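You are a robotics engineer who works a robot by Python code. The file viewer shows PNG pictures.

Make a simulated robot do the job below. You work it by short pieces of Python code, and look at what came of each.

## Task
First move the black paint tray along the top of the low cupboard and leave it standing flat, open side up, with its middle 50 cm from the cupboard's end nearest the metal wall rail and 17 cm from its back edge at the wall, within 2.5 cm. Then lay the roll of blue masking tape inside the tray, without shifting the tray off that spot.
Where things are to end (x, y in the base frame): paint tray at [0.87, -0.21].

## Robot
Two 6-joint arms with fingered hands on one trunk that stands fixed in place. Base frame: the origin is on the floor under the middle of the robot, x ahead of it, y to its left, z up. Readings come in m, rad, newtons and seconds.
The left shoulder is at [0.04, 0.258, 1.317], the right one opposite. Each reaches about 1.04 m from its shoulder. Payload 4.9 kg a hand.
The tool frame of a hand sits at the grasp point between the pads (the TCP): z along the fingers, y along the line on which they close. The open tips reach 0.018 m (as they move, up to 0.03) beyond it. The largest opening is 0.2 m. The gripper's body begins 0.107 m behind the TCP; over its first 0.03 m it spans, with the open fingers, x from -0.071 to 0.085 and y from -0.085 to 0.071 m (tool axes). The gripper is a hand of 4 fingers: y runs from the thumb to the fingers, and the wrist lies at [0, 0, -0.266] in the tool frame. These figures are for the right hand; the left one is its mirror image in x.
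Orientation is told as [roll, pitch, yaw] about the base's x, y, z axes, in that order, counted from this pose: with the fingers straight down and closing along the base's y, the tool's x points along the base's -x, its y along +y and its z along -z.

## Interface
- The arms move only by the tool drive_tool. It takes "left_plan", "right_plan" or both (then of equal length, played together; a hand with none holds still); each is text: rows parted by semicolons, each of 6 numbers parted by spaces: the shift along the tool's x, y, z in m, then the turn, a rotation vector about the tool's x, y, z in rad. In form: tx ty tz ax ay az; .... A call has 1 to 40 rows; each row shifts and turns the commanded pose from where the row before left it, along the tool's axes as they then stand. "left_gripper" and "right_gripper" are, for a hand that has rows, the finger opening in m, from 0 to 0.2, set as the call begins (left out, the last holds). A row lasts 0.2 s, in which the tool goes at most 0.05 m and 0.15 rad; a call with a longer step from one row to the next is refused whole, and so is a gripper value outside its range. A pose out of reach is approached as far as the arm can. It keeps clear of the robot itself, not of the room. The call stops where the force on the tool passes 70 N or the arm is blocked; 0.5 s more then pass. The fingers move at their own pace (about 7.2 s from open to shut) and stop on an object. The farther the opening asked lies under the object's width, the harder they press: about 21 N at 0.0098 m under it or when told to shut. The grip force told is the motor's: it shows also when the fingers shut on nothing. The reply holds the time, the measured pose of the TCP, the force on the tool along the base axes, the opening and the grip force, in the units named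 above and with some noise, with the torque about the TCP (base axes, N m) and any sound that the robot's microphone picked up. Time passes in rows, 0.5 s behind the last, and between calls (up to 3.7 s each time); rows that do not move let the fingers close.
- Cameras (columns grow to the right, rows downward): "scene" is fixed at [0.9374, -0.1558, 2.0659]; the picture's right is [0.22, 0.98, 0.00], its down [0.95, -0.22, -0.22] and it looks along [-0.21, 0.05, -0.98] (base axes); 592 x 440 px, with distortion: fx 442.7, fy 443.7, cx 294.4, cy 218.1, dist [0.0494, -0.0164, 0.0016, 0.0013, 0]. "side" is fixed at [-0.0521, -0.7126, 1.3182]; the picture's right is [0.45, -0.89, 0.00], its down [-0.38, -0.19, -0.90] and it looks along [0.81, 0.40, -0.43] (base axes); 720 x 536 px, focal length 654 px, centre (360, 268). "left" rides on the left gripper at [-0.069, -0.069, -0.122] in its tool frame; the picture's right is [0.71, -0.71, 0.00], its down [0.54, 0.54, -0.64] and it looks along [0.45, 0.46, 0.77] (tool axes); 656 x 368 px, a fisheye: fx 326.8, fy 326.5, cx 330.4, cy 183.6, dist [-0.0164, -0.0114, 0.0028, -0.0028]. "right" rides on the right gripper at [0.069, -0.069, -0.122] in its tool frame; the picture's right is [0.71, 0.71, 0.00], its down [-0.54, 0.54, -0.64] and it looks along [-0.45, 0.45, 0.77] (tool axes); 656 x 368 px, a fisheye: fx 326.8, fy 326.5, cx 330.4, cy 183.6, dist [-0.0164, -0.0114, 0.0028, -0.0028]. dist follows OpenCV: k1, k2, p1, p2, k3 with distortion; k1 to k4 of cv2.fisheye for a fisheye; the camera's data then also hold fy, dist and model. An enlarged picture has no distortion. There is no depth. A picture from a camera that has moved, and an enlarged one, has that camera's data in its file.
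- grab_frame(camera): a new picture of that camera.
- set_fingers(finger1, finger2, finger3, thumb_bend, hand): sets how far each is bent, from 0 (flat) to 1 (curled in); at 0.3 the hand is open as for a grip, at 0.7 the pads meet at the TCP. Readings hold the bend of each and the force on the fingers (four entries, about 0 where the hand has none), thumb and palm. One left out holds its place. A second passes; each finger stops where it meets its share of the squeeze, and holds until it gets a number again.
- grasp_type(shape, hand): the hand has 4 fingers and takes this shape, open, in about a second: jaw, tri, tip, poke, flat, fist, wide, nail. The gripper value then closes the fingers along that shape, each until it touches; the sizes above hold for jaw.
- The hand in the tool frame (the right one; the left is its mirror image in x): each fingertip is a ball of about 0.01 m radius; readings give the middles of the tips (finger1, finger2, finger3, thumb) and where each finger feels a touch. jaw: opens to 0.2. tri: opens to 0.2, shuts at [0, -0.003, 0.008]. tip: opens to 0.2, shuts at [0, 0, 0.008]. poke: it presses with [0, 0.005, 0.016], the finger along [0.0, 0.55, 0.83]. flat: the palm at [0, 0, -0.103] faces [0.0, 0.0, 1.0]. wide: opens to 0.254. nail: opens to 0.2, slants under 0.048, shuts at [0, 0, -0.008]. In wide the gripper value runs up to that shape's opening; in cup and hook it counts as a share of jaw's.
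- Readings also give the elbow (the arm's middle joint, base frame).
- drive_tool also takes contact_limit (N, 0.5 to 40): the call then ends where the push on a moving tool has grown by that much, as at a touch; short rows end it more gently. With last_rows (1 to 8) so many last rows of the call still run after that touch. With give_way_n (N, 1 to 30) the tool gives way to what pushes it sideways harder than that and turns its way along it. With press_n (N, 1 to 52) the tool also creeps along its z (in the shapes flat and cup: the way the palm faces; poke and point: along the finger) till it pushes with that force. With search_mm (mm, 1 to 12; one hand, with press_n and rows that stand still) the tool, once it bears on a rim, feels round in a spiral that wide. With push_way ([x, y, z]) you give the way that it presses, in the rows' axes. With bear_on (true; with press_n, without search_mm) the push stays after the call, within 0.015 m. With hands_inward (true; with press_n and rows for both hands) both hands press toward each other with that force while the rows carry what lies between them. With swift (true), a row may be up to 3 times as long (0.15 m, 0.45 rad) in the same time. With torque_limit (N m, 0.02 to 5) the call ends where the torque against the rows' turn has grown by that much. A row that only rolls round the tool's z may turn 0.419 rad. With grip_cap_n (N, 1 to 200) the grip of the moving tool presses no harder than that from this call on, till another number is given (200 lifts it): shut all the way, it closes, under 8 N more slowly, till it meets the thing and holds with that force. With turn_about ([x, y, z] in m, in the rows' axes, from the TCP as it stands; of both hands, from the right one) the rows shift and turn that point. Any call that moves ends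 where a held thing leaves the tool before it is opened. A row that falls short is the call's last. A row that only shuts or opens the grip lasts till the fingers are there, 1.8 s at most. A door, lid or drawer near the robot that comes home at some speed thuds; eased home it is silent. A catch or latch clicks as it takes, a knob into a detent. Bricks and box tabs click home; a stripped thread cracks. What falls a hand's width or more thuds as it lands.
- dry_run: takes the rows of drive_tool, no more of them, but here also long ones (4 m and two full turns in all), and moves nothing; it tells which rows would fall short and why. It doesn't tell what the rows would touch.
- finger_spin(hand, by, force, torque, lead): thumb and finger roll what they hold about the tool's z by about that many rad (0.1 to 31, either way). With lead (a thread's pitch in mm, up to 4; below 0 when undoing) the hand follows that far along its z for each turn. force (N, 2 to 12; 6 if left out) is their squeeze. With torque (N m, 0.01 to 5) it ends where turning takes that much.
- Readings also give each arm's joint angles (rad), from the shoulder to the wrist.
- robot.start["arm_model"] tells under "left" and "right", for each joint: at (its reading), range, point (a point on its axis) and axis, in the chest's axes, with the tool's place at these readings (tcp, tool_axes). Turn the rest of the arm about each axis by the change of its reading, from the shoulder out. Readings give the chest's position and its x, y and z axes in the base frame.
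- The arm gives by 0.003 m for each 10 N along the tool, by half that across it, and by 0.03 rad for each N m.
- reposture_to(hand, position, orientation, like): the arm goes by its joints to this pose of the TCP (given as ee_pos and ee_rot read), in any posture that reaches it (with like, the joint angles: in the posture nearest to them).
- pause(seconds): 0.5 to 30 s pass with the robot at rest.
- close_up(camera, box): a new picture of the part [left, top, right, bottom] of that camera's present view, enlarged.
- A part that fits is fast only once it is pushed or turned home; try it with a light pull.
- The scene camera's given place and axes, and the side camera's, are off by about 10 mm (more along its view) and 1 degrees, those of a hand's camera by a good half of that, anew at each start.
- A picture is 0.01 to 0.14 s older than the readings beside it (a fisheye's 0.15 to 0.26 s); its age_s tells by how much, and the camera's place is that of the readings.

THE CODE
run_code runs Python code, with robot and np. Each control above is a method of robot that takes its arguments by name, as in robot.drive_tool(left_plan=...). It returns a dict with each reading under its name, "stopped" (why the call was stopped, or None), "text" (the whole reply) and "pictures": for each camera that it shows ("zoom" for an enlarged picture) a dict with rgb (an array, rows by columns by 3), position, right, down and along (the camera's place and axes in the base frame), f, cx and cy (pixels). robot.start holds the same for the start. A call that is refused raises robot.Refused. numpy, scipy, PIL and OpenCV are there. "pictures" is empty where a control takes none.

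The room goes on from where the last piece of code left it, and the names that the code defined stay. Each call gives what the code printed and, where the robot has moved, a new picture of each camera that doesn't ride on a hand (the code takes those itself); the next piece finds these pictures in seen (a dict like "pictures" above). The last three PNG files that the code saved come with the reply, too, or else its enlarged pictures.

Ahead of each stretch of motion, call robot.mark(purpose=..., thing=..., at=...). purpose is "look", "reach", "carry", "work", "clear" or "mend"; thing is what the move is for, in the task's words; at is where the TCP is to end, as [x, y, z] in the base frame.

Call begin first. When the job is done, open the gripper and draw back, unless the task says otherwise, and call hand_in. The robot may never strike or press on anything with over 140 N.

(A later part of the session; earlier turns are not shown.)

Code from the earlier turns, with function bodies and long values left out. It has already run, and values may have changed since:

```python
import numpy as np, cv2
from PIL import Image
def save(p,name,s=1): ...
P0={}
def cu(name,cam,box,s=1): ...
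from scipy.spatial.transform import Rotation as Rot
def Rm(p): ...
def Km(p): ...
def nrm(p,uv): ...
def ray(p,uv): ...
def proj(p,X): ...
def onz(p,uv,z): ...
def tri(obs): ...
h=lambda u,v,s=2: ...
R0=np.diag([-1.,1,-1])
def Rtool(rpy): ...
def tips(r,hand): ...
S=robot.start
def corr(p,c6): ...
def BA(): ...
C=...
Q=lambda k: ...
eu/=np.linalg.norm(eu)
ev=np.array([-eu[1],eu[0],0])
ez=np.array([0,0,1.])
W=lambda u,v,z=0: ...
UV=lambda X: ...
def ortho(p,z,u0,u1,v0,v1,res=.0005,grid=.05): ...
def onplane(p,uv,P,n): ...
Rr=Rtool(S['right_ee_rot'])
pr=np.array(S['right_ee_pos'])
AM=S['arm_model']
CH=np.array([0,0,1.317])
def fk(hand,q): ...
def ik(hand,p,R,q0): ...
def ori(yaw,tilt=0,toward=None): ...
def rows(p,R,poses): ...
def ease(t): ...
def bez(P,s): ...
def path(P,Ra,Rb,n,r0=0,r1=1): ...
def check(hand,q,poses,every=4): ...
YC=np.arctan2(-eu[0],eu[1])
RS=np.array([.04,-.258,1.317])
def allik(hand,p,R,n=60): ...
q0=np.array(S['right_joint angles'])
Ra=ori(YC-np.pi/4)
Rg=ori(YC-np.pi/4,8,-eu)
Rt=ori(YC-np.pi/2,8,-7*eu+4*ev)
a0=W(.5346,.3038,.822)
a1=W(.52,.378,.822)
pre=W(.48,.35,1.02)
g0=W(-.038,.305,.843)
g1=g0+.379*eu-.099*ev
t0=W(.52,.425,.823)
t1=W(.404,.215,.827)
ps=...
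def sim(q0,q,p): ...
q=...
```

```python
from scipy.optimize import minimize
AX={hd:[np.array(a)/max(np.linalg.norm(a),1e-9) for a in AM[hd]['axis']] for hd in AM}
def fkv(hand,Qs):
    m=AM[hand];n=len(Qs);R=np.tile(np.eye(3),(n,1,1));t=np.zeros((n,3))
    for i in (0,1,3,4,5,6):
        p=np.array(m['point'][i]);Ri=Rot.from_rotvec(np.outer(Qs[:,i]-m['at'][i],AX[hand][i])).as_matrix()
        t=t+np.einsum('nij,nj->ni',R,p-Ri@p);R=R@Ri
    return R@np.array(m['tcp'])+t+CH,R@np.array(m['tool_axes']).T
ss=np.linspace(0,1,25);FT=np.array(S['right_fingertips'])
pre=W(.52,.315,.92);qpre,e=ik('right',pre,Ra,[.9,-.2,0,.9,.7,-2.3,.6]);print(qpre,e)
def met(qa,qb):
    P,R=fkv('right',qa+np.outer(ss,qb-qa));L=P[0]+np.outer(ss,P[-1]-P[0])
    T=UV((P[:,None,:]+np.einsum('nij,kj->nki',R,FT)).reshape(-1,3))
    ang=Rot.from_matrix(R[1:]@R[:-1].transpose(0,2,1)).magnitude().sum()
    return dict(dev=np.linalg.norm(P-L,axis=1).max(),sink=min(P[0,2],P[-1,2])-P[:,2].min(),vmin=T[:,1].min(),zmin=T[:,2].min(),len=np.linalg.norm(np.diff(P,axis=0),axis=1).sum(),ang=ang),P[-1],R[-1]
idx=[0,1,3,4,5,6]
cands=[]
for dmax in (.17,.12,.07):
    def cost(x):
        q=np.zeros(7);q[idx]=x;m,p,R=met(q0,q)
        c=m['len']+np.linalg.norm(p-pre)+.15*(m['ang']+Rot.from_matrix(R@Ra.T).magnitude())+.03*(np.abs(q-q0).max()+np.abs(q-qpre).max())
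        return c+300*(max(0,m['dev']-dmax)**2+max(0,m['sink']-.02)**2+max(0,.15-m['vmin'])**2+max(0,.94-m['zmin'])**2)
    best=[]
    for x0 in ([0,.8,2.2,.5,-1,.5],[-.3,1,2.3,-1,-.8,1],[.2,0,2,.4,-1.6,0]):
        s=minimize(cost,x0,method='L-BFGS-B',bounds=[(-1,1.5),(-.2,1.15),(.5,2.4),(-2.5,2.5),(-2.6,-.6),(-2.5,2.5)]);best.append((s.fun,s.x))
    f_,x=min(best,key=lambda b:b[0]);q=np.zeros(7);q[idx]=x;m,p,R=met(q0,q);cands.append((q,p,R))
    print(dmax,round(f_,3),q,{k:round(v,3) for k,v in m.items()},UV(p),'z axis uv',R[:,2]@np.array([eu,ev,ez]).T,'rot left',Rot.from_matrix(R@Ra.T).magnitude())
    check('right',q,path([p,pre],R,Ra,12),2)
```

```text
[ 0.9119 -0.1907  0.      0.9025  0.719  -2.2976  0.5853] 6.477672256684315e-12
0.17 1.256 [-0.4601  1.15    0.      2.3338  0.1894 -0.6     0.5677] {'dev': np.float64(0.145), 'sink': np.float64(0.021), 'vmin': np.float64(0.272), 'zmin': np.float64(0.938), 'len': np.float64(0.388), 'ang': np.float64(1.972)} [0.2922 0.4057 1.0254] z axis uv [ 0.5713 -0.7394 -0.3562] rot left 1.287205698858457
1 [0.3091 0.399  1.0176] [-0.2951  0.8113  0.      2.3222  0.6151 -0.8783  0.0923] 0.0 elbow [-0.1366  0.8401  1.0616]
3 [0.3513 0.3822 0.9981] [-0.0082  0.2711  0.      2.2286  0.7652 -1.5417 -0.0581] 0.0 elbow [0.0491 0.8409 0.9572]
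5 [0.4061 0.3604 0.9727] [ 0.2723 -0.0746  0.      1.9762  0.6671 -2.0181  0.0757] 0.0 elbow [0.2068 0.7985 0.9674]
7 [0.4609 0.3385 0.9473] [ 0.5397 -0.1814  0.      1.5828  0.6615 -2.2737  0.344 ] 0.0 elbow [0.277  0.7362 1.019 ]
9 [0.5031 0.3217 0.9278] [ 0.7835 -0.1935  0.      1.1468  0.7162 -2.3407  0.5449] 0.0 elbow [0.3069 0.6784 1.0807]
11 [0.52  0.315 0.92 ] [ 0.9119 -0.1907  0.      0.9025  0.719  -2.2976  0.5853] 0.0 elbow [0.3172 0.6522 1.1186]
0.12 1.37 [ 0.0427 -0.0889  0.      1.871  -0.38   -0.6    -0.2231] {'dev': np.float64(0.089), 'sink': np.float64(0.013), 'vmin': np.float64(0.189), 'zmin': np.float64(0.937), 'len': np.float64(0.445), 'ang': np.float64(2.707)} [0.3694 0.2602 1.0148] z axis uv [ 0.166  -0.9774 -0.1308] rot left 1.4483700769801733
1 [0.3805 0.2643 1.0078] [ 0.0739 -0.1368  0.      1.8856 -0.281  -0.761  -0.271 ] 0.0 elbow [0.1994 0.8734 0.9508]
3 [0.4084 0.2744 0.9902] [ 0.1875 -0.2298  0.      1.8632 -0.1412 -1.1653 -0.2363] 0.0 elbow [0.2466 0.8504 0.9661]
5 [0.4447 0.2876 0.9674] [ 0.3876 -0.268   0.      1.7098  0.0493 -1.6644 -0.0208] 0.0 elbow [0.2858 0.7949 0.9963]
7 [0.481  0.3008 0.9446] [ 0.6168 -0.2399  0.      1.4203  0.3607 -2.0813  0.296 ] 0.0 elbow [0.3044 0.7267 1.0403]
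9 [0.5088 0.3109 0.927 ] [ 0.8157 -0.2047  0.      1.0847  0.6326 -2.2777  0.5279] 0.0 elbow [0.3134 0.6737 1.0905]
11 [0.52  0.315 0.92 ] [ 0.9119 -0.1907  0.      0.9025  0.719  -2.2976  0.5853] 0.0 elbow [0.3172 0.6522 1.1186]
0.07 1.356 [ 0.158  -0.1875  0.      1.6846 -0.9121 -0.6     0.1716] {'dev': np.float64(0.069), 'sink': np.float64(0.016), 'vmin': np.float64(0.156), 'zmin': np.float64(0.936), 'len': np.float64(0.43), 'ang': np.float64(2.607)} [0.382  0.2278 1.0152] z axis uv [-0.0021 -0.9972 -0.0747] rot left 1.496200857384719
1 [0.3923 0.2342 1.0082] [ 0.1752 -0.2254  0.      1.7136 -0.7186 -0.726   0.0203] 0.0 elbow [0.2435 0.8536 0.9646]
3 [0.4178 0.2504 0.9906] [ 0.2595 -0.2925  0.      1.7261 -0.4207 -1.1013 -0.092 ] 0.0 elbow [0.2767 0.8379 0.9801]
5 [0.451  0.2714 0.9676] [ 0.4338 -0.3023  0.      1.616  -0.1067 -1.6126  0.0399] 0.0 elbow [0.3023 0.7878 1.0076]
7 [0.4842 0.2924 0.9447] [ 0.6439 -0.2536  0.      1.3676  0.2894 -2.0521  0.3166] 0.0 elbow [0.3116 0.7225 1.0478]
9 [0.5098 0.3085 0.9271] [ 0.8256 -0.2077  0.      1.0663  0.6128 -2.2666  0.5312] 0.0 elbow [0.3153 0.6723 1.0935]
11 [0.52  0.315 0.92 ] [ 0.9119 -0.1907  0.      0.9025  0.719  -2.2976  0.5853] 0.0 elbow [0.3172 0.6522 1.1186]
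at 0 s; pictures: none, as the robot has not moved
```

```python
robot.mark(purpose='reach',thing='roll of blue masking tape',at=[round(float(x),3) for x in a0])
r=None
for q in [np.array([-.42,1.0,0,2.3,.15,-.65,.5]),cands[0][0],np.array([-.2,.55,0,2.1,-.3,-.6,.3]),cands[1][0]]:
    m,p,R=met(q0,q);R=Rot.from_matrix(R).as_matrix()
    rpy=Rot.from_matrix(R@R0).as_euler('xyz');print(q,UV(p),{k:round(float(v),3) for k,v in m.items()})
    if m['zmin']<.915 or m['vmin']<.15: continue
    try:
        r=robot.reposture_to(hand='right',position=p.tolist(),orientation=rpy.tolist(),like=q.tolist());print(r['text']);cp,cR=p,R;print(p,rpy);break
    except robot.Refused as ex: print('refused',ex)
```

```text
[-0.42  1.    0.    2.3   0.15 -0.65  0.5 ] [0.2756 0.3816 1.0254] {'dev': 0.15, 'sink': 0.022, 'vmin': 0.272, 'zmin': 0.937, 'len': 0.398, 'ang': 2.096}
clock: 4.2
left_ee_pos: [0.7354, 0.2584, 0.8935]
left_ee_rot: [0.001, 0.0, 0.001]
left_wrist_force: [-0.4, 0.5, -0.9]
left_wrist_torque: [-0.05, 0.01, -0.01]
left_width: 0.1997
left_grasp_force: 0.1
left_shape: jaw
left_bend: [0.3, 0.3, 0.3, 0.3]
left_finger forces: [0.1, 0.1, 0.1, 0.0, 0.0, 0.0]
left_fingertips: [[-0.1099, 0.0002, 0.0086], [0.0002, 0.1101, 0.0081], [0.1102, -0.0003, 0.0082], [-0.0001, -0.11, 0.0076]]
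left_joint angles: [0.852, 0.0, 0.0, 0.962, 0.829, -2.283, 2.4]
left_elbow: [0.3417, 0.2591, 1.0962]
right_ee_pos: [0.582, -0.3319, 1.0266]
right_ee_rot: [1.186, -0.595, -1.206]
right_wrist_force: [-0.3, 0.1, -0.6]
right_wrist_torque: [0.0, 0.01, 0.0]
right_width: 0.1996
right_grasp_force: 0.1
right_shape: jaw
right_bend: [0.3, 0.3, 0.3, 0.3]
right_finger forces: [0.1, 0.1, 0.1, 0.0, 0.0, 0.1]
right_fingertips: [[0.1104, -0.0006, 0.0084], [-0.0008, 0.1081, 0.0075], [-0.1085, -0.0002, 0.0079], [0.0, -0.1101, 0.0085]]
right_joint angles: [-0.419, 0.991, 0.0, 2.3, 0.15, -0.651, 0.489]
right_elbow: [-0.0121, -0.5695, 1.1172]
chest position: [0.0002, -0.0003, 1.3172]
chest axes: [[1.0, 0.0, 0.0001], [0.0, 1.0, -0.0001], [-0.0001, 0.0001, 1.0]]
[ 0.5814 -0.3333  1.0254] [ 1.1851 -0.5924 -1.2035]
at 4 s; pictures: scene, side
```

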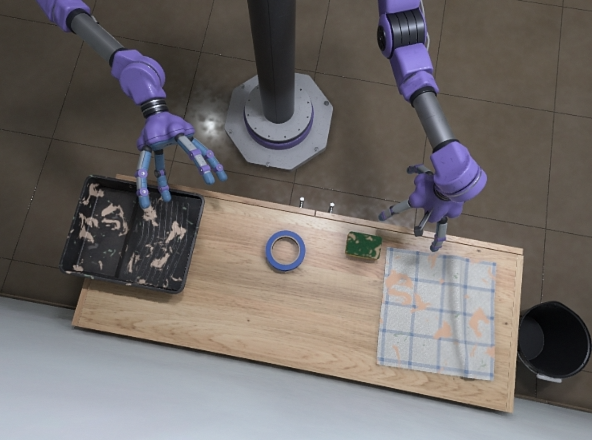

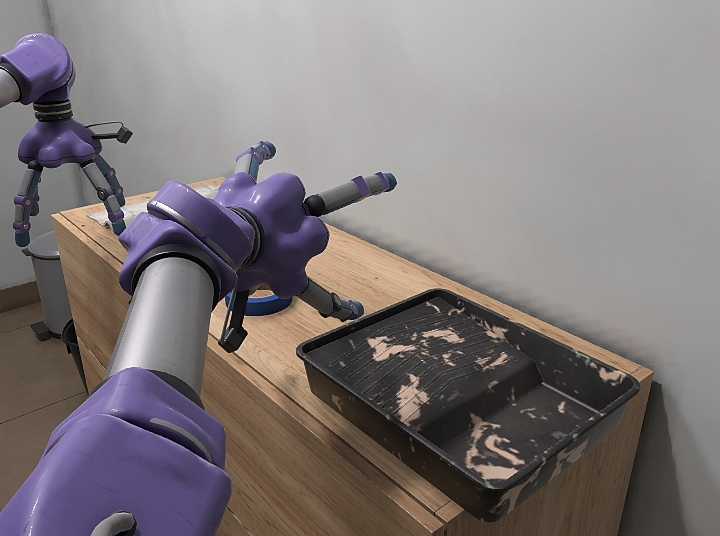

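```python
def jt(w):
    a=w/2+.01;return np.array([[a,0,.008],[0,a,.008],[-a,0,.008],[0,-a,.008]])
def show(r,hand='right'):
    print('t',r['clock'],'stopped',r['stopped'],'uv',UV(r[hand+'_ee_pos']),'rot',r[hand+'_ee_rot'],'F',r[hand+'_wrist_force'],'T',r[hand+'_wrist_torque'],'w',r[hand+'_width'],'g',r[hand+'_grasp_force'],'ff',r[hand+'_finger forces'],'\n tips',r[hand+'_fingertips'],'q',r[hand+'_joint angles'])
    ex=[l for l in r['text'].split('\n') if not l.startswith(('left_','clock','chest')) and l.split(':')[0] not in S]
    if ex: print(ex)
def go(ps,**k):
    global cp,cR,r
    r=robot.drive_tool(right_plan=rows(cp,cR,ps),**k);cp,cR=ps[-1];show(r)
    print(' err',np.array(r['right_ee_pos'])-cp,Rot.from_matrix(Rtool(r['right_ee_rot'])@cR.T).as_rotvec());return r
def mark(pu,th,p): robot.mark(purpose=pu,thing=th,at=[round(float(x),3) for x in p])
a0=W(.5346,.3038,.823)
ps=path([cp,W(.50,.315,.97),a0+.11*ez,a0+.06*ez,a0],cR,Ra,24,0,.68)
check('right',r['right_joint angles'],ps,2)
for p,R in ps[1::2]:
    T=UV(p+jt(.15)@R.T);print(T[T[:,2].argmin()],np.linalg.norm(T[:,:2]-[.5346,.3038],axis=1))
print(robot.dry_run(right_plan=rows(cp,cR,ps))['text'])
```

```text
1 [0.2928 0.3765 1.0211] [-0.3089  0.7712  0.      2.2905  0.4185 -0.8002  0.1569] 0.0 elbow [-0.1297  0.8505  1.0521]
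3 [0.3361 0.3636 1.0095] [-0.0958  0.3441  0.      2.2353  0.5976 -1.2212 -0.1184] 0.0 elbow [0.013  0.8588 0.9642]
5 [0.3903 0.3474 0.993 ] [ 0.1221 -0.0074  0.      2.0945  0.5302 -1.6071 -0.1424] 0.0 elbow [0.1625 0.8377 0.9506]
7 [0.442  0.3319 0.9733] [ 0.3317 -0.1791  0.      1.8634  0.4496 -1.8737 -0.0058] 0.0 elbow [0.2498 0.7965 0.9805]
9 [0.4827 0.3197 0.9517] [ 0.5328 -0.2224  0.      1.5697  0.4811 -2.0733  0.2108] 0.0 elbow [0.2893 0.7455 1.0201]
11 [0.5098 0.3115 0.9286] [ 0.7152 -0.2147  0.      1.2488  0.5693 -2.1832  0.3982] 0.0 elbow [0.3069 0.6978 1.0633]
13 [0.5248 0.3068 0.9048] [ 0.8677 -0.1973  0.      0.9395  0.6178 -2.1734  0.4831] 0.0 elbow [0.3156 0.6618 1.1054]
15 [0.5316 0.3047 0.8811] [ 0.9595 -0.1869  0.      0.7193  0.5965 -2.0778  0.4697] 0.0 elbow [0.3196 0.6431 1.1334]
17 [0.534 0.304 0.859] [ 0.9719 -0.1849  0.      0.6415  0.5488 -1.9832  0.4254] 0.0 elbow [0.3199 0.6407 1.1373]
19 [0.5345 0.3038 0.8404] [ 0.9817 -0.1822  0.      0.5776  0.5121 -1.9056  0.39  ] 0.0 elbow [0.3197 0.6385 1.1403]
21 [0.5346 0.3038 0.8277] [ 0.9918 -0.18    0.      0.5274  0.4873 -1.8494  0.3656] 0.0 elbow [0.3197 0.6365 1.1436]
23 [0.5346 0.3038 0.823 ] [ 0.9968 -0.1791  0.      0.5065  0.478  -1.8274  0.3564] 0.0 elbow [0.3198 0.6355 1.1452]
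[0.2416 0.366  0.9536] [0.2214 0.196  0.2885 0.2995]
[0.2815 0.3637 0.9439] [0.1812 0.145  0.2451 0.2601]
[0.3318 0.3622 0.9326] [0.1332 0.0821 0.193  0.211 ]
[0.3805 0.3623 0.9225] [0.0944 0.029  0.1475 0.1648]
[0.42   0.3634 0.9137] [0.0765 0.0364 0.1163 0.1292]
[0.4475 0.3646 0.9043] [0.0761 0.0622 0.0988 0.1062]
[0.4639 0.3651 0.8915] [0.0806 0.0763 0.0902 0.0936]
[0.4715 0.3648 0.873 ] [0.0836 0.0823 0.0865 0.0878]
[0.5941 0.3641 0.851 ] [0.0847 0.0844 0.0853 0.0856]
[0.5946 0.3639 0.8324] [0.085  0.0849 0.085  0.0851]
[0.5947 0.3639 0.8197] [0.085 0.085 0.085 0.085]
[0.5947 0.3639 0.815 ] [0.085 0.085 0.085 0.085]
right hand would fall short: row 8, 9, 10, 11, 12, 13, 14, 15 (row 8: the arm would meet the robot's body; short by 0.012 m and 0.052 rad; another posture of the arm reaches the last pose)
right fingertips at the last pose, as now bent (base frame): [[0.716, -0.024, 0.815], [0.857, -0.086, 0.815], [0.796, -0.228, 0.815], [0.654, -0.167, 0.815]]
at 4 s; pictures: scene, side
```

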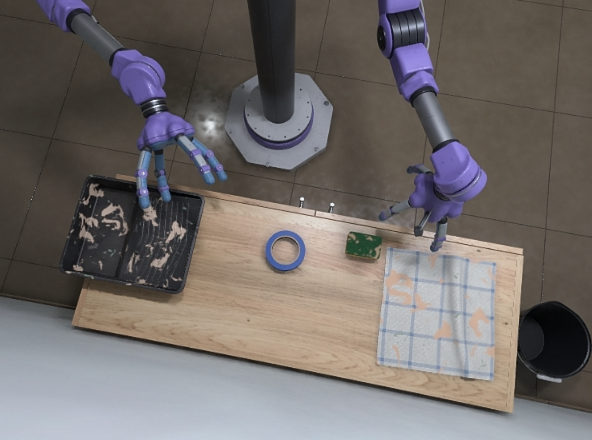

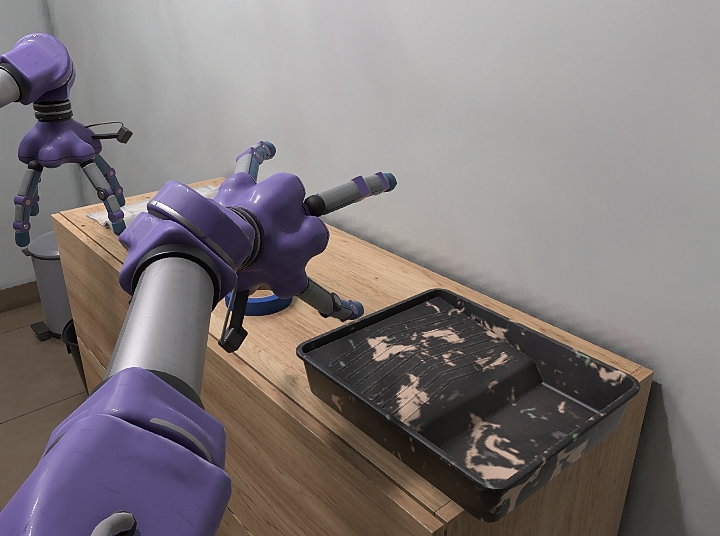

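```python
import re
def pose_q(q):
    p,R,_=fk('right',q);return p,Rot.from_matrix(R).as_matrix()
qn=np.array(r['right_joint angles'])
for q1,q4 in [(.3,1.75),(.45,1.4),(.6,1.15),(.75,.95),(.9,.7)]:
    qa=np.array([q1,.05,0,q4,.55,-2.1,.5]);q2s=np.arange(-.0,-.38,-.02)
    ps=[pose_q(qn+(qa-qn)*s) for s in np.linspace(.1,1,10)]+[pose_q(np.r_[q1,x,qa[2:]]) for x in q2s]
    t=robot.dry_run(right_plan=rows(cp,cR,ps))['text'].split('\n')[0];m=re.search(r'row (\d+)',t)
    print(q1,q2s[int(m.group(1))-11] if m else None,t[-150:])
```

```text
0.3 -0.18 .013 m and 0.017 rad; no clear posture reaches the last pose from here; it does with the tool turned by [0.122, 0.209, 0.087] rad about the base axes)
0.45 -0.22 .012 m and 0.017 rad; no clear posture reaches the last pose from here; it does with the tool turned by [0.122, 0.227, 0.052] rad about the base axes)
0.6 -0.26 .009 m and 0.017 rad; no clear posture reaches the last pose from here; it does with the tool turned by [0.244, 0.105, 0.035] rad about the base axes)
0.75 -0.3 .005 m and 0.0 rad; no clear posture reaches the last pose from here; it does with the tool turned by [0.489, -0.175, -0.017] rad about the base axes)
0.9 -0.34 01 m and 0.017 rad; no clear posture reaches the last pose from here; it does with the tool turned by [0.506, -0.157, -0.052] rad about the base axes)
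at 4 s; pictures: scene, side
```

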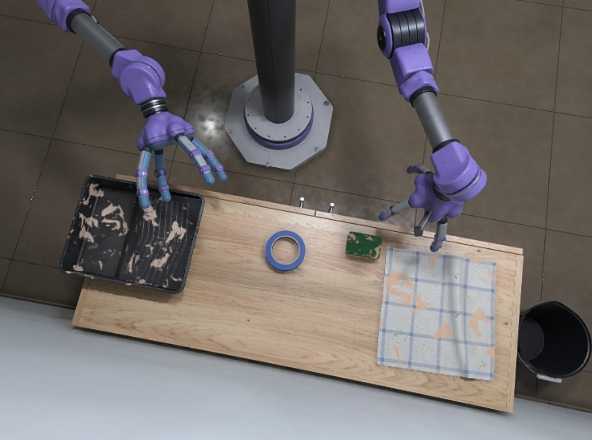

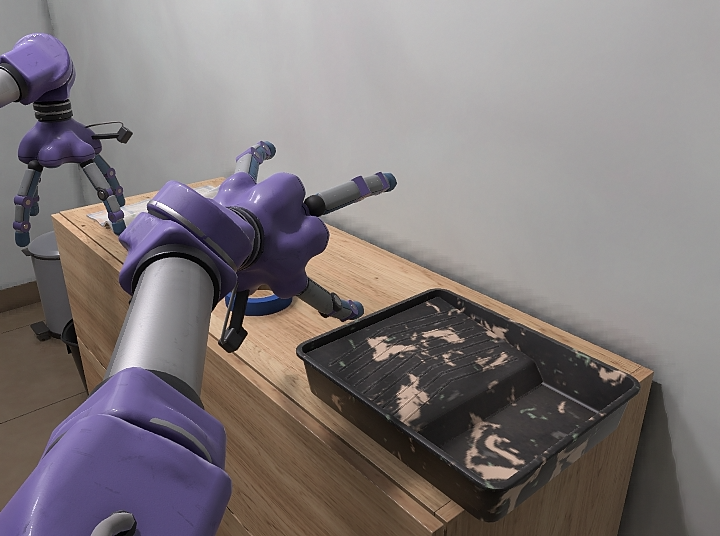

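```python
def margins(q,ps,pr_=True):
    out=[]
    for p,R in ps:
        qq,e=ik('right',p,R,q);out.append([qq[1]+.08+.267*qq[0],qq[5]+2.862,qq[3],e,np.abs(qq-q).max()]);q=qq
    o=np.array(out)
    if pr_: print('trunk %.3f  q6 %.2f  elbow %.2f  err %.4f  step %.2f'%(o[:,0].min(),o[:,1].min(),o[:,2].min(),o[:,3].max(),o[1:,4].max() if len(o)>1 else 0),q)
    return q
for u in (.45,.47,.49):
    for phi in (0,20):
        for ft in (0,3):
            f=np.radians(phi);n=np.cos(f)*ev-np.sin(f)*eu;t=np.cos(f)*eu+np.sin(f)*ev
            Rt=ori(YC-np.pi/2+f,np.hypot(7,ft),-7*t+ft*n);print(u,phi,ft,end=' ');margins([.5,-.2,0,1.3,.5,-2.1,1],[(W(u,.378,.823)+.047*n,Rt)])
ps=path([cp,W(.46,.30,.97),a0+.11*ez,a0+.06*ez,a0],cR,Ra,24,0,.66)
margins(qn,ps)
for p,R in ps[9::2]:
    T=UV(p+jt(.15)@R.T);print(T[T[:,2].argmin()],np.linalg.norm(T[:,:2]-[.5346,.3038],axis=1))
print(robot.dry_run(right_plan=rows(cp,cR,ps))['text'])
```

```text
0.45 0 0 trunk 0.017  q6 0.52  elbow 1.50  err 0.0000  step 0.00 [ 0.3928 -0.168   0.      1.504   0.8199 -2.3402  1.3241]
0.45 0 3 trunk -0.013  q6 0.59  elbow 1.55  err 0.0000  step 0.00 [ 0.3587 -0.1888  0.      1.5486  0.7313 -2.2767  1.2663]
0.45 20 0 trunk 0.067  q6 0.45  elbow 1.48  err 0.0000  step 0.00 [ 0.4108 -0.1225  0.      1.4845  0.9281 -2.4119  1.0309]
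0.45 20 3 trunk 0.049  q6 0.52  elbow 1.54  err 0.0000  step 0.00 [ 0.3736 -0.1307  0.      1.5367  0.8648 -2.3442  0.9738]
0.47 0 0 trunk -0.012  q6 0.55  elbow 1.46  err 0.0000  step 0.00 [ 0.4161 -0.2034  0.      1.4627  0.7659 -2.3087  1.3116]
0.47 0 3 trunk -0.043  q6 0.62  elbow 1.51  err 0.0000  step 0.00 [ 0.3816 -0.2251  0.      1.5077  0.6779 -2.2469  1.2555]
0.47 20 0 trunk 0.037  q6 0.48  elbow 1.44  err 0.0000  step 0.00 [ 0.4339 -0.159   0.      1.4449  0.8721 -2.3806  1.016 ]
0.47 20 3 trunk 0.017  q6 0.55  elbow 1.50  err 0.0000  step 0.00 [ 0.396  -0.1688  0.      1.4983  0.8091 -2.3157  0.9603]
0.49 0 0 trunk -0.038  q6 0.59  elbow 1.42  err 0.0000  step 0.00 [ 0.4408 -0.236   0.      1.4181  0.7149 -2.275   1.3011]
0.49 0 3 trunk -0.070  q6 0.65  elbow 1.46  err 0.0000  step 0.00 [ 0.4057 -0.2584  0.      1.4637  0.6276 -2.2152  1.2471]
0.49 20 0 trunk 0.010  q6 0.52  elbow 1.40  err 0.0000  step 0.00 [ 0.4582 -0.1928  0.      1.402   0.8185 -2.3467  1.0027]
0.49 20 3 trunk -0.012  q6 0.58  elbow 1.46  err 0.0000  step 0.00 [ 0.4195 -0.204   0.      1.4567  0.7559 -2.2845  0.9485]
trunk 0.041  q6 0.64  elbow 0.51  err 0.0000  step 0.23 [ 0.9968 -0.1791  0.      0.5065  0.478  -1.8274  0.3564]
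[0.4054 0.3596 0.9158] [0.0719 0.0406 0.1322 0.1408]
[0.4377 0.3621 0.9066] [0.0689 0.0603 0.1094 0.1131]
[0.4588 0.3637 0.8932] [0.0759 0.0744 0.0956 0.0966]
[0.5897 0.3641 0.8731] [0.0816 0.0814 0.0885 0.0887]
[0.5936 0.3639 0.851 ] [0.0842 0.0842 0.0858 0.0858]
[0.5946 0.3639 0.8324] [0.0849 0.0849 0.0851 0.0851]
[0.5947 0.3639 0.8197] [0.085 0.085 0.085 0.085]
[0.5947 0.3639 0.815 ] [0.085 0.085 0.085 0.085]
every row is in reach
right fingertips at the last pose, as now bent (base frame): [[0.716, -0.024, 0.815], [0.857, -0.087, 0.815], [0.796, -0.228, 0.815], [0.653, -0.167, 0.815]]
at 4 s; pictures: scene, side
```

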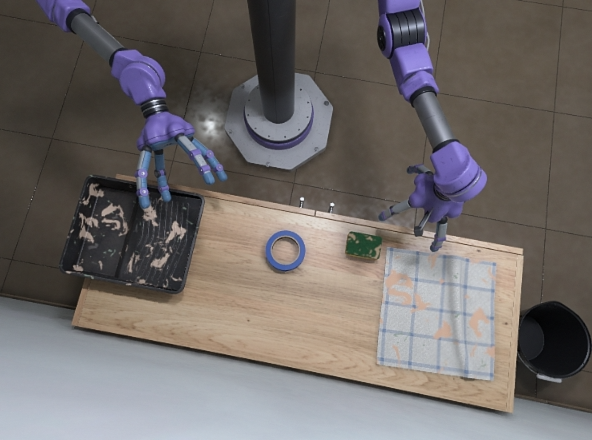

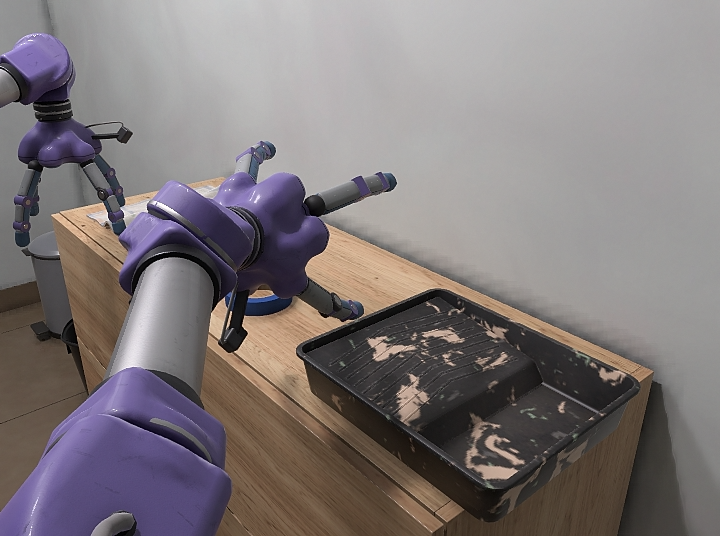

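```python
mark('reach','roll of blue masking tape',a0)
go(ps,right_gripper=.14)
def look(cam,box=None,name=None,s=2,pts=None):
    p=robot.close_up(camera=cam,box=box)['pictures']['zoom'] if box else robot.grab_frame(camera=cam)['pictures'][cam]
    q=corr(p,C[cam])
    if name:
        im=cv2.resize(np.asarray(p['rgb']).astype(np.uint8),None,fx=s,fy=s,interpolation=cv2.INTER_CUBIC)
        if pts is not None:
            for x,y in proj(q,pts)*s: cv2.circle(im,(int(x),int(y)),2,(255,0,0),-1)
        Image.fromarray(im).save(name+'.png')
    return q
ring=lambda u,v,z,rad:np.array([W(u+rad*np.cos(a),v+rad*np.sin(a),z) for a in np.linspace(0,2*np.pi,48)])
pts=np.r_[tips(r,'right'),ring(.5346,.3038,.825,.056)]
look('right',None,'a',pts=pts);look('side',[170,200,350,335],'b',pts=pts);
```

```text
t 9.5 stopped None uv [0.5344 0.3037 0.8225] rot [0.004, 0.0, -1.198] F [0.4, -0.2, 0.6] T [0.01, -0.01, 0.02] w 0.1402 g 0.0 ff [0.0, 0.0, 0.0, 0.0, 0.0, 0.0] 
 tips [[0.0792, 0.0004, 0.008], [-0.0007, 0.0794, 0.0081], [-0.0796, -0.0002, 0.0082], [0.0, -0.0792, 0.0086]] q [0.991, -0.178, 0.0, 0.515, 0.48, -1.829, 0.358]
["right joints allow a turn about the tool's z of: [2.618, -3.316]"]
 err [ 0.     -0.0002 -0.0005] [ 0.0015 -0.0037 -0.0027]
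at 10 s; pictures: scene, side, a.png, b.png
```

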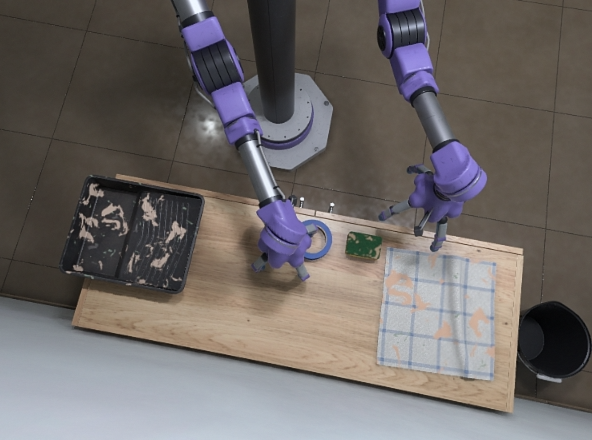

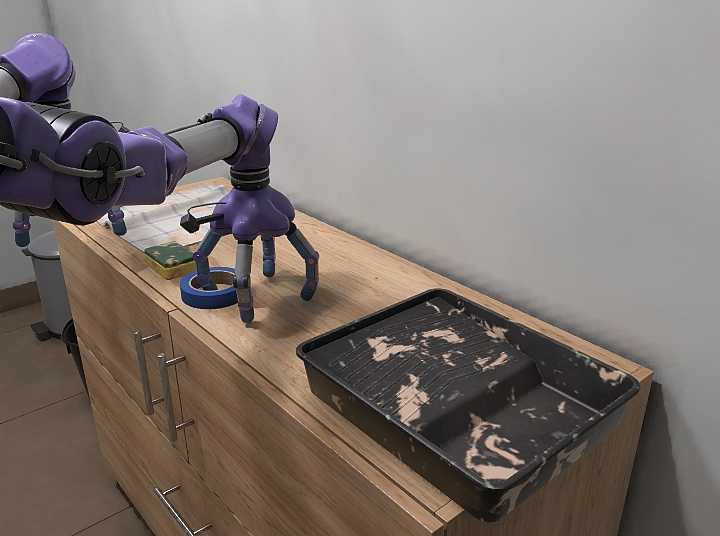

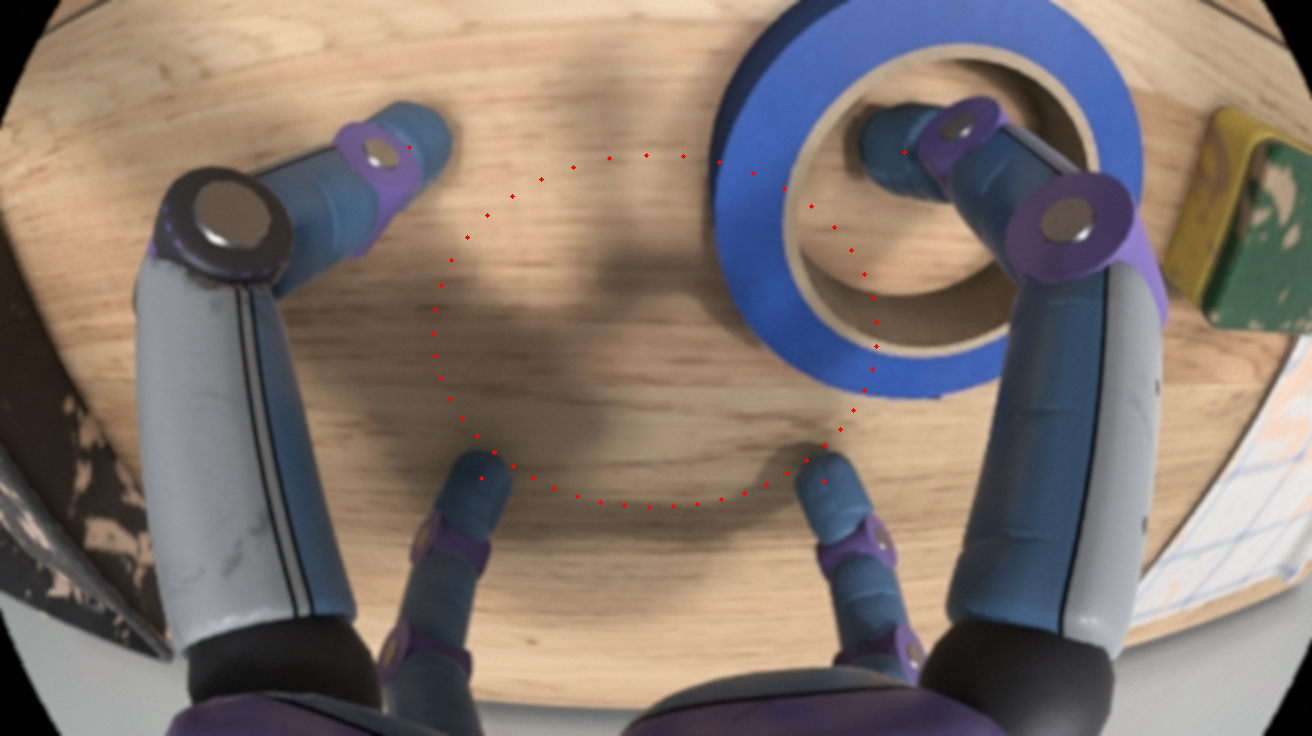

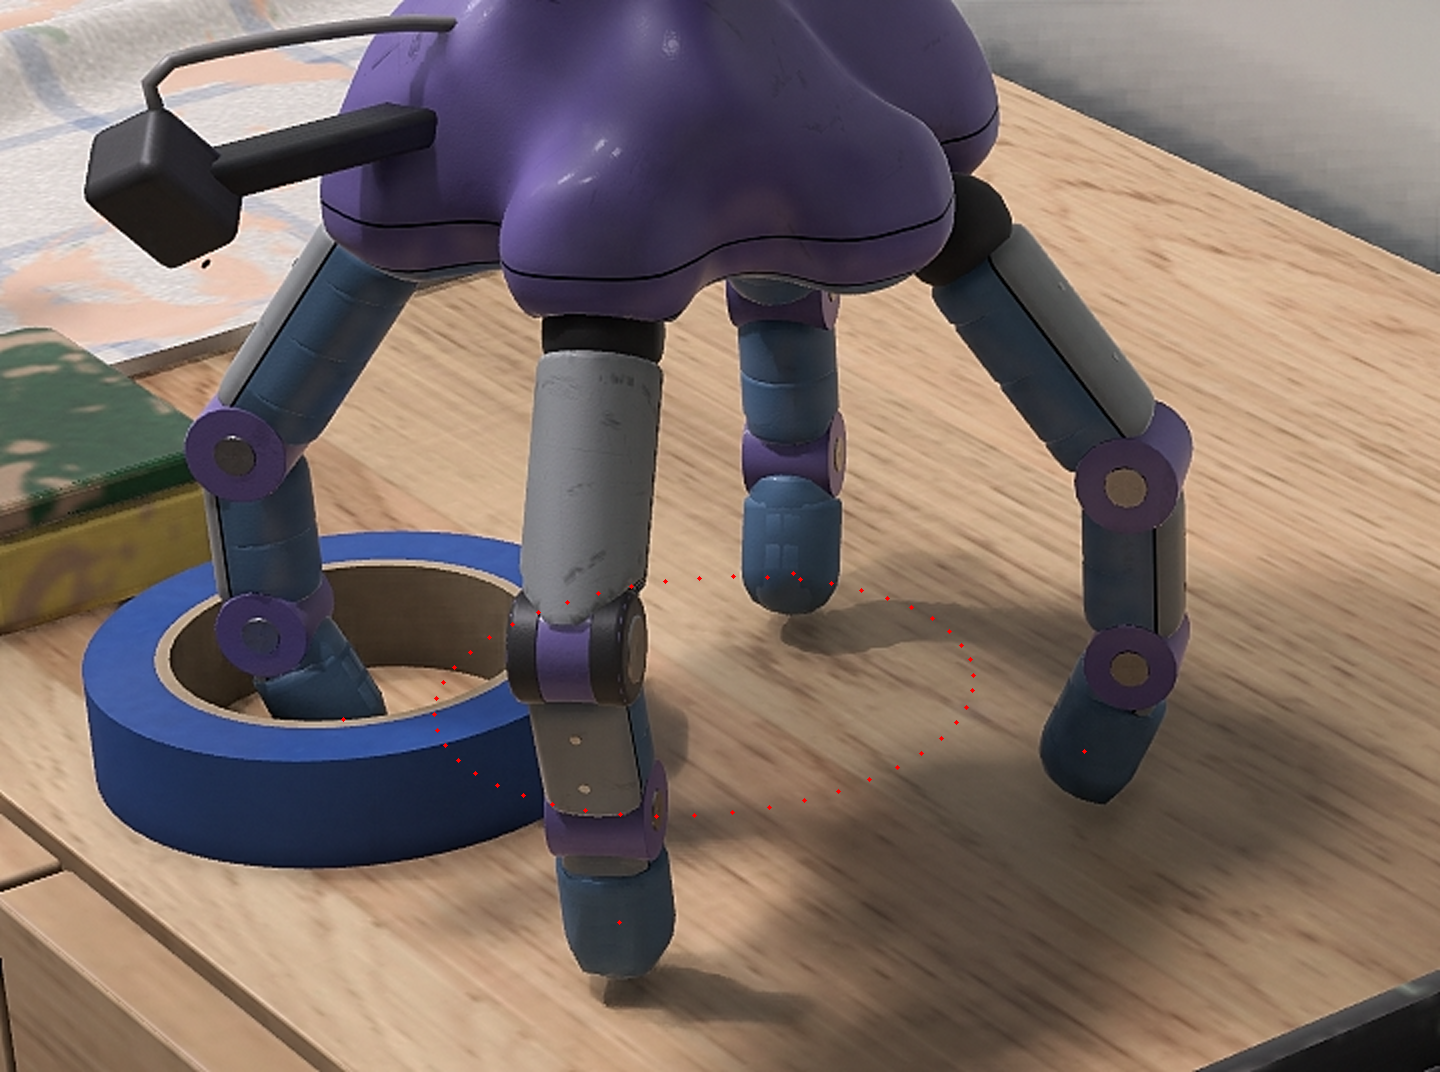

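```python
def fit_tape(q,z=.825,c0=None,name=None):
    res=.0004;u0,u1,v0,v1=c0[0]-.1,c0[0]+.1,c0[1]-.1,c0[1]+.1
    im=ortho(q,z,u0,u1,v0,v1,res,.02);return im
qs=look('scene',[240,180,400,300]);qd=look('side',[130,210,330,350]);qr=look('right')
Image.fromarray(np.hstack([fit_tape(x,c0=(.62,.36)) for x in (qs,qd,qr)])).save('a.png')
a=np.asarray(look('scene')['rgb']).astype(int);b=np.asarray(P0['scene']['rgb']).astype(int)
Image.fromarray(np.clip(np.abs(a-b)*3,0,255).astype(np.uint8)).resize((1184,880)).save('b.png')
print(r['text'])
```

```text
clock: 9.5
left_ee_pos: [0.7354, 0.2583, 0.8935]
left_ee_rot: [0.001, 0.0, 0.001]
left_wrist_force: [-0.3, 0.1, -0.4]
left_wrist_torque: [-0.04, -0.01, 0.0]
left_width: 0.1997
left_grasp_force: 0.0
left_shape: jaw
left_bend: [0.3, 0.3, 0.3, 0.3]
left_finger forces: [0.1, 0.1, 0.0, 0.0, 0.0, 0.0]
left_fingertips: [[-0.1099, 0.0002, 0.0086], [0.0002, 0.1101, 0.0081], [0.1102, -0.0003, 0.0082], [-0.0001, -0.11, 0.0076]]
left_joint angles: [0.852, 0.0, 0.0, 0.962, 0.829, -2.283, 2.4]
left_elbow: [0.3417, 0.2591, 1.0962]
right_ee_pos: [0.756, -0.127, 0.8225]
right_ee_rot: [0.004, 0.0, -1.198]
right_wrist_force: [0.4, -0.2, 0.6]
right_wrist_torque: [0.01, -0.01, 0.02]
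right_width: 0.1402
right_grasp_force: 0.0
right_shape: jaw
right_bend: [0.42, 0.42, 0.42, 0.43]
right_finger forces: [0.0, 0.0, 0.0, 0.0, 0.0, 0.0]
right_fingertips: [[0.0792, 0.0004, 0.008], [-0.0007, 0.0794, 0.0081], [-0.0796, -0.0002, 0.0082], [0.0, -0.0792, 0.0086]]
right_joint angles: [0.991, -0.178, 0.0, 0.515, 0.48, -1.829, 0.358]
right_elbow: [0.3647, -0.1899, 1.1434]
right joints allow a turn about the tool's z of: [2.618, -3.316]
chest position: [0.0002, -0.0004, 1.3172]
chest axes: [[1.0, 0.0, 0.0], [0.0, 1.0, 0.0], [0.0, 0.0, 1.0]]
at 10 s; pictures: a.png, b.png
```

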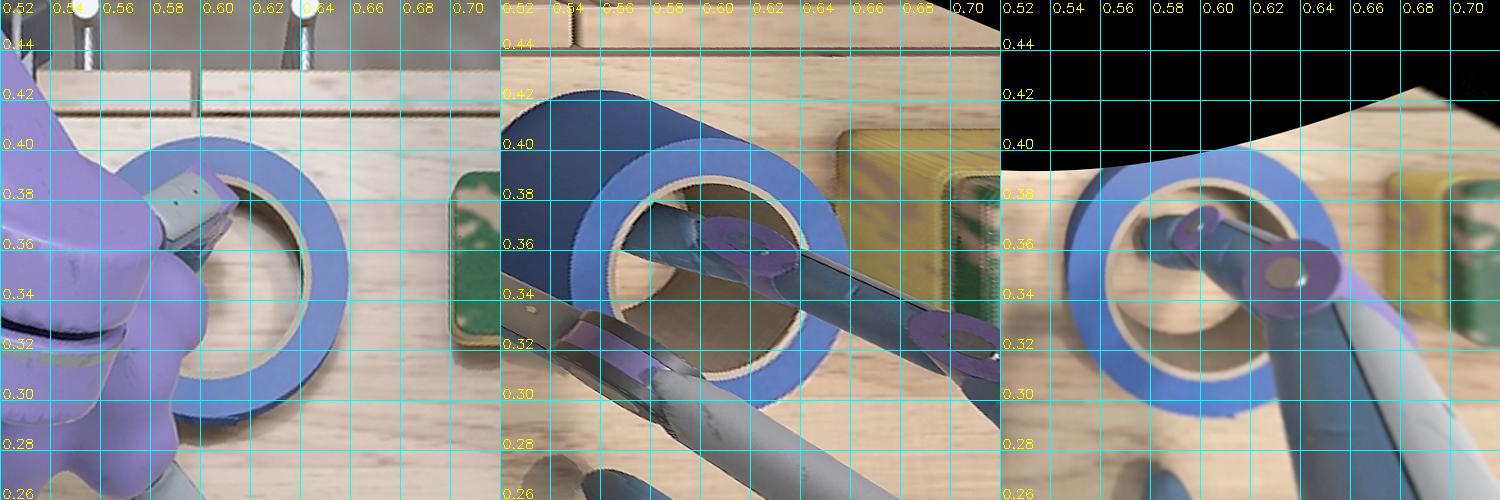

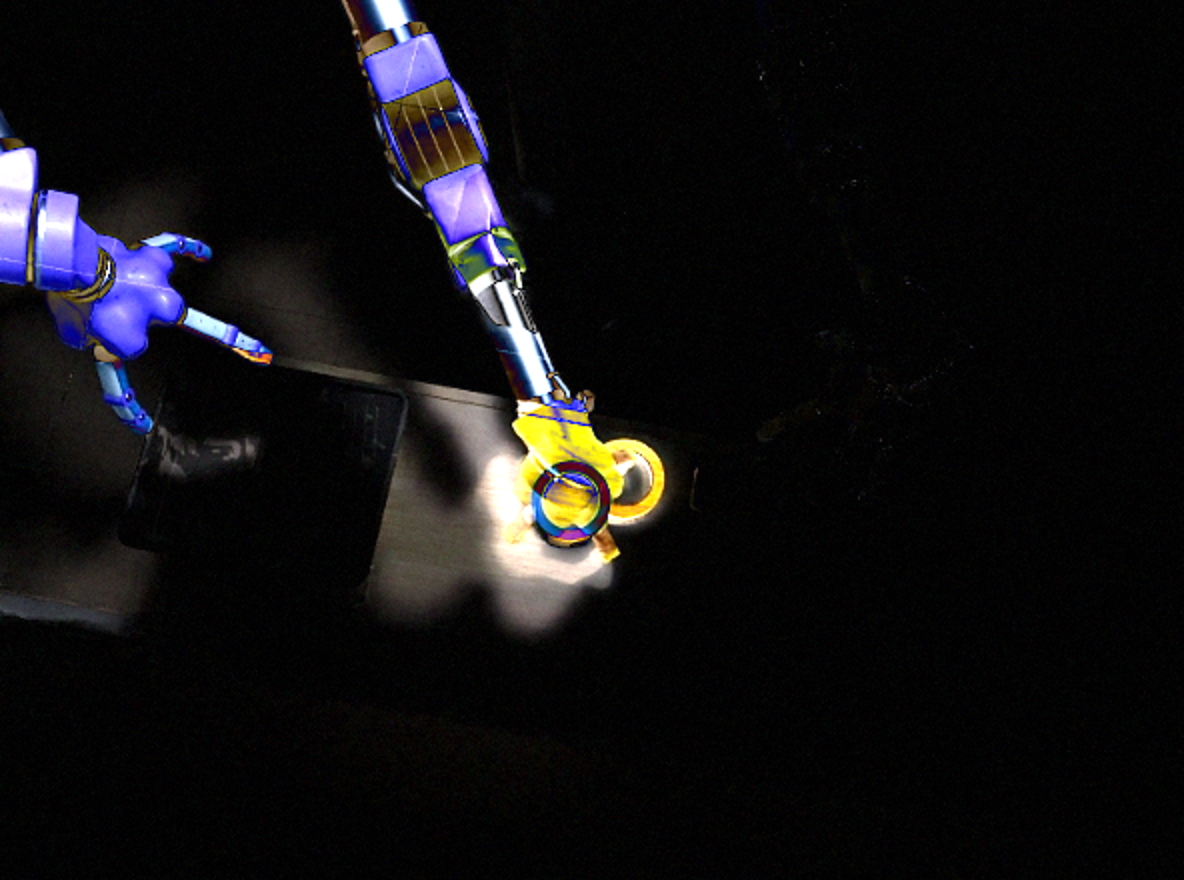

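```python
a1=W(.397,.330,.823)
ps=path([cp,a1],cR,Ra,12)
margins(r['right_joint angles'],ps);t=robot.dry_run(right_plan=rows(cp,cR,ps))['text'];print(t);assert t.startswith('every')
mark('carry','roll of blue masking tape',a1)
go(ps)
qs=look('scene',[200,170,360,290]);qd=look('side',[160,240,360,380]);qr=look('right')
Image.fromarray(np.hstack([fit_tape(x,c0=(.48,.38)) for x in (qs,qd,qr)])).save('a.png')
```

```text
trunk 0.158  q6 0.61  elbow 0.53  err 0.0000  step 0.09 [ 0.6153 -0.028   0.      1.1819  0.7888 -2.2565  0.4478]
every row is in reach
right fingertips at the last pose, as now bent (base frame): [[0.648, -0.169, 0.815], [0.752, -0.213, 0.815], [0.707, -0.317, 0.815], [0.604, -0.272, 0.814]]
t 12.2 stopped None uv [0.397  0.3302 0.8225] rot [0.005, 0.0, -1.198] F [0.3, -0.1, 0.0] T [-0.01, 0.0, 0.0] w 0.1403 g 0.1 ff [0.1, 0.1, 0.0, 0.0, 0.1, 0.0] 
 tips [[0.0804, 0.0001, 0.0078], [-0.0007, 0.0794, 0.0081], [-0.0796, -0.0002, 0.0082], [0.0, -0.0792, 0.0086]] q [0.611, -0.03, 0.0, 1.189, 0.789, -2.255, 0.45]
["right joints allow a turn about the tool's z of: [2.443, -3.316]"]
 err [-0.0002  0.0001 -0.0005] [ 0.0018 -0.0047 -0.0027]
at 12 s; pictures: scene, side, a.png
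```

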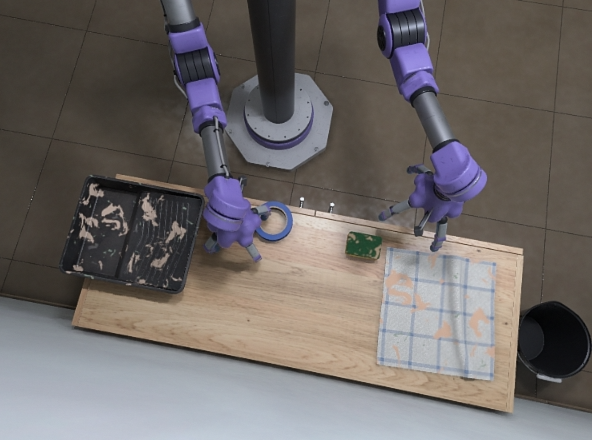

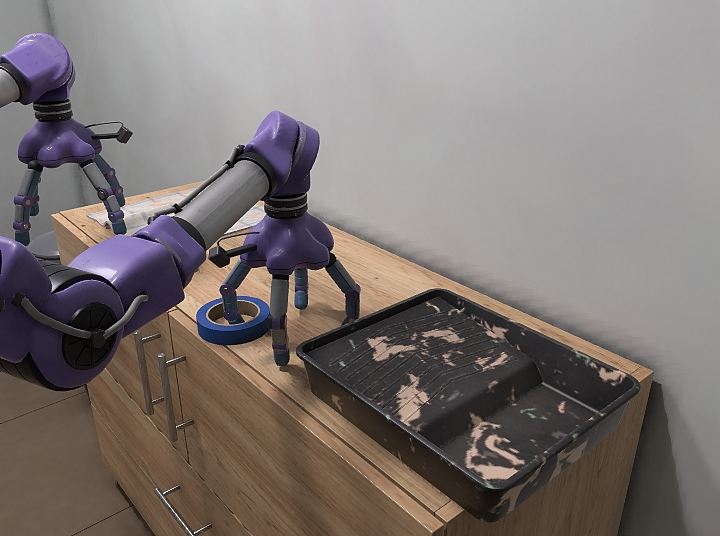

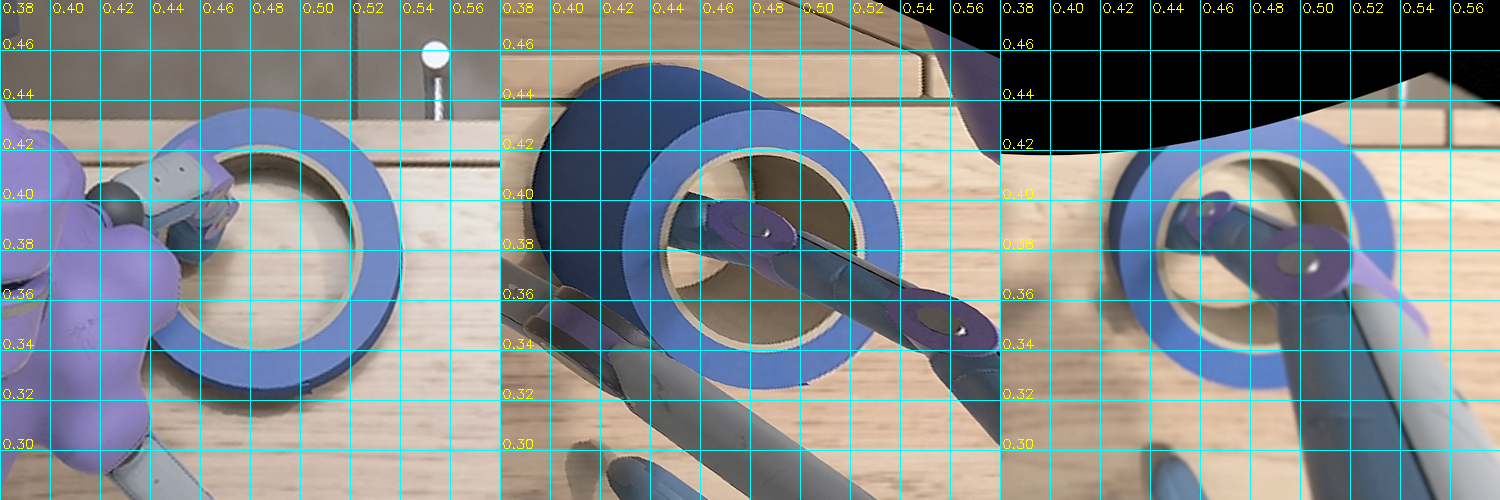

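```python
up=W(.402,.329,.872)
ps1=path([cp,cp+.006*eu+.012*ez,up],cR,Ra,4)
Rg=ori(YC-np.pi/4,8,-eu);g0=W(-.039,.304,.843);gpre=g0-.055*Rg[:,2]
ps2=path([up,W(.40,.325,.955),W(.25,.30,.93),W(-.03,.304,.96),gpre],Ra,Rg,19,0,.6)
margins(r['right_joint angles'],ps1+ps2)
print(np.array([UV(p) for p,R in ps2]))
t=robot.dry_run(right_plan=rows(cp,cR,ps1+ps2))['text'];print(t)
print(max(np.linalg.norm(a[0]-b[0]) for a,b in zip(ps2,ps2[1:])))
```

```text
trunk 0.213  q6 0.15  elbow 1.19  err 0.0000  step 0.13 [ 0.2957  0.9893  0.      1.2729  1.7688 -2.0584  0.0839]
[[ 0.4019  0.3289  0.8746]
 [ 0.4009  0.3284  0.8817]
 [ 0.3975  0.3274  0.8915]
 [ 0.3897  0.3258  0.9024]
 [ 0.3753  0.3235  0.9129]
 [ 0.3527  0.3206  0.9219]
 [ 0.3212  0.3173  0.929 ]
 [ 0.281   0.3139  0.934 ]
 [ 0.2339  0.3107  0.9372]
 [ 0.1824  0.3081  0.9386]
 [ 0.13    0.3061  0.9383]
 [ 0.0806  0.3048  0.9363]
 [ 0.0377  0.3041  0.9324]
 [ 0.0035  0.3039  0.9267]
 [-0.0207  0.3039  0.9196]
 [-0.0356  0.3039  0.9119]
 [-0.0431  0.304   0.9047]
 [-0.046   0.304   0.8994]
 [-0.0467  0.304   0.8975]]
every row is in reach
right fingertips at the last pose, as now bent (base frame): [[0.495, -0.585, 0.897], [0.599, -0.63, 0.897], [0.554, -0.733, 0.882], [0.452, -0.687, 0.881]]
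0.05237773480084878
at 12 s; pictures: scene, side
```

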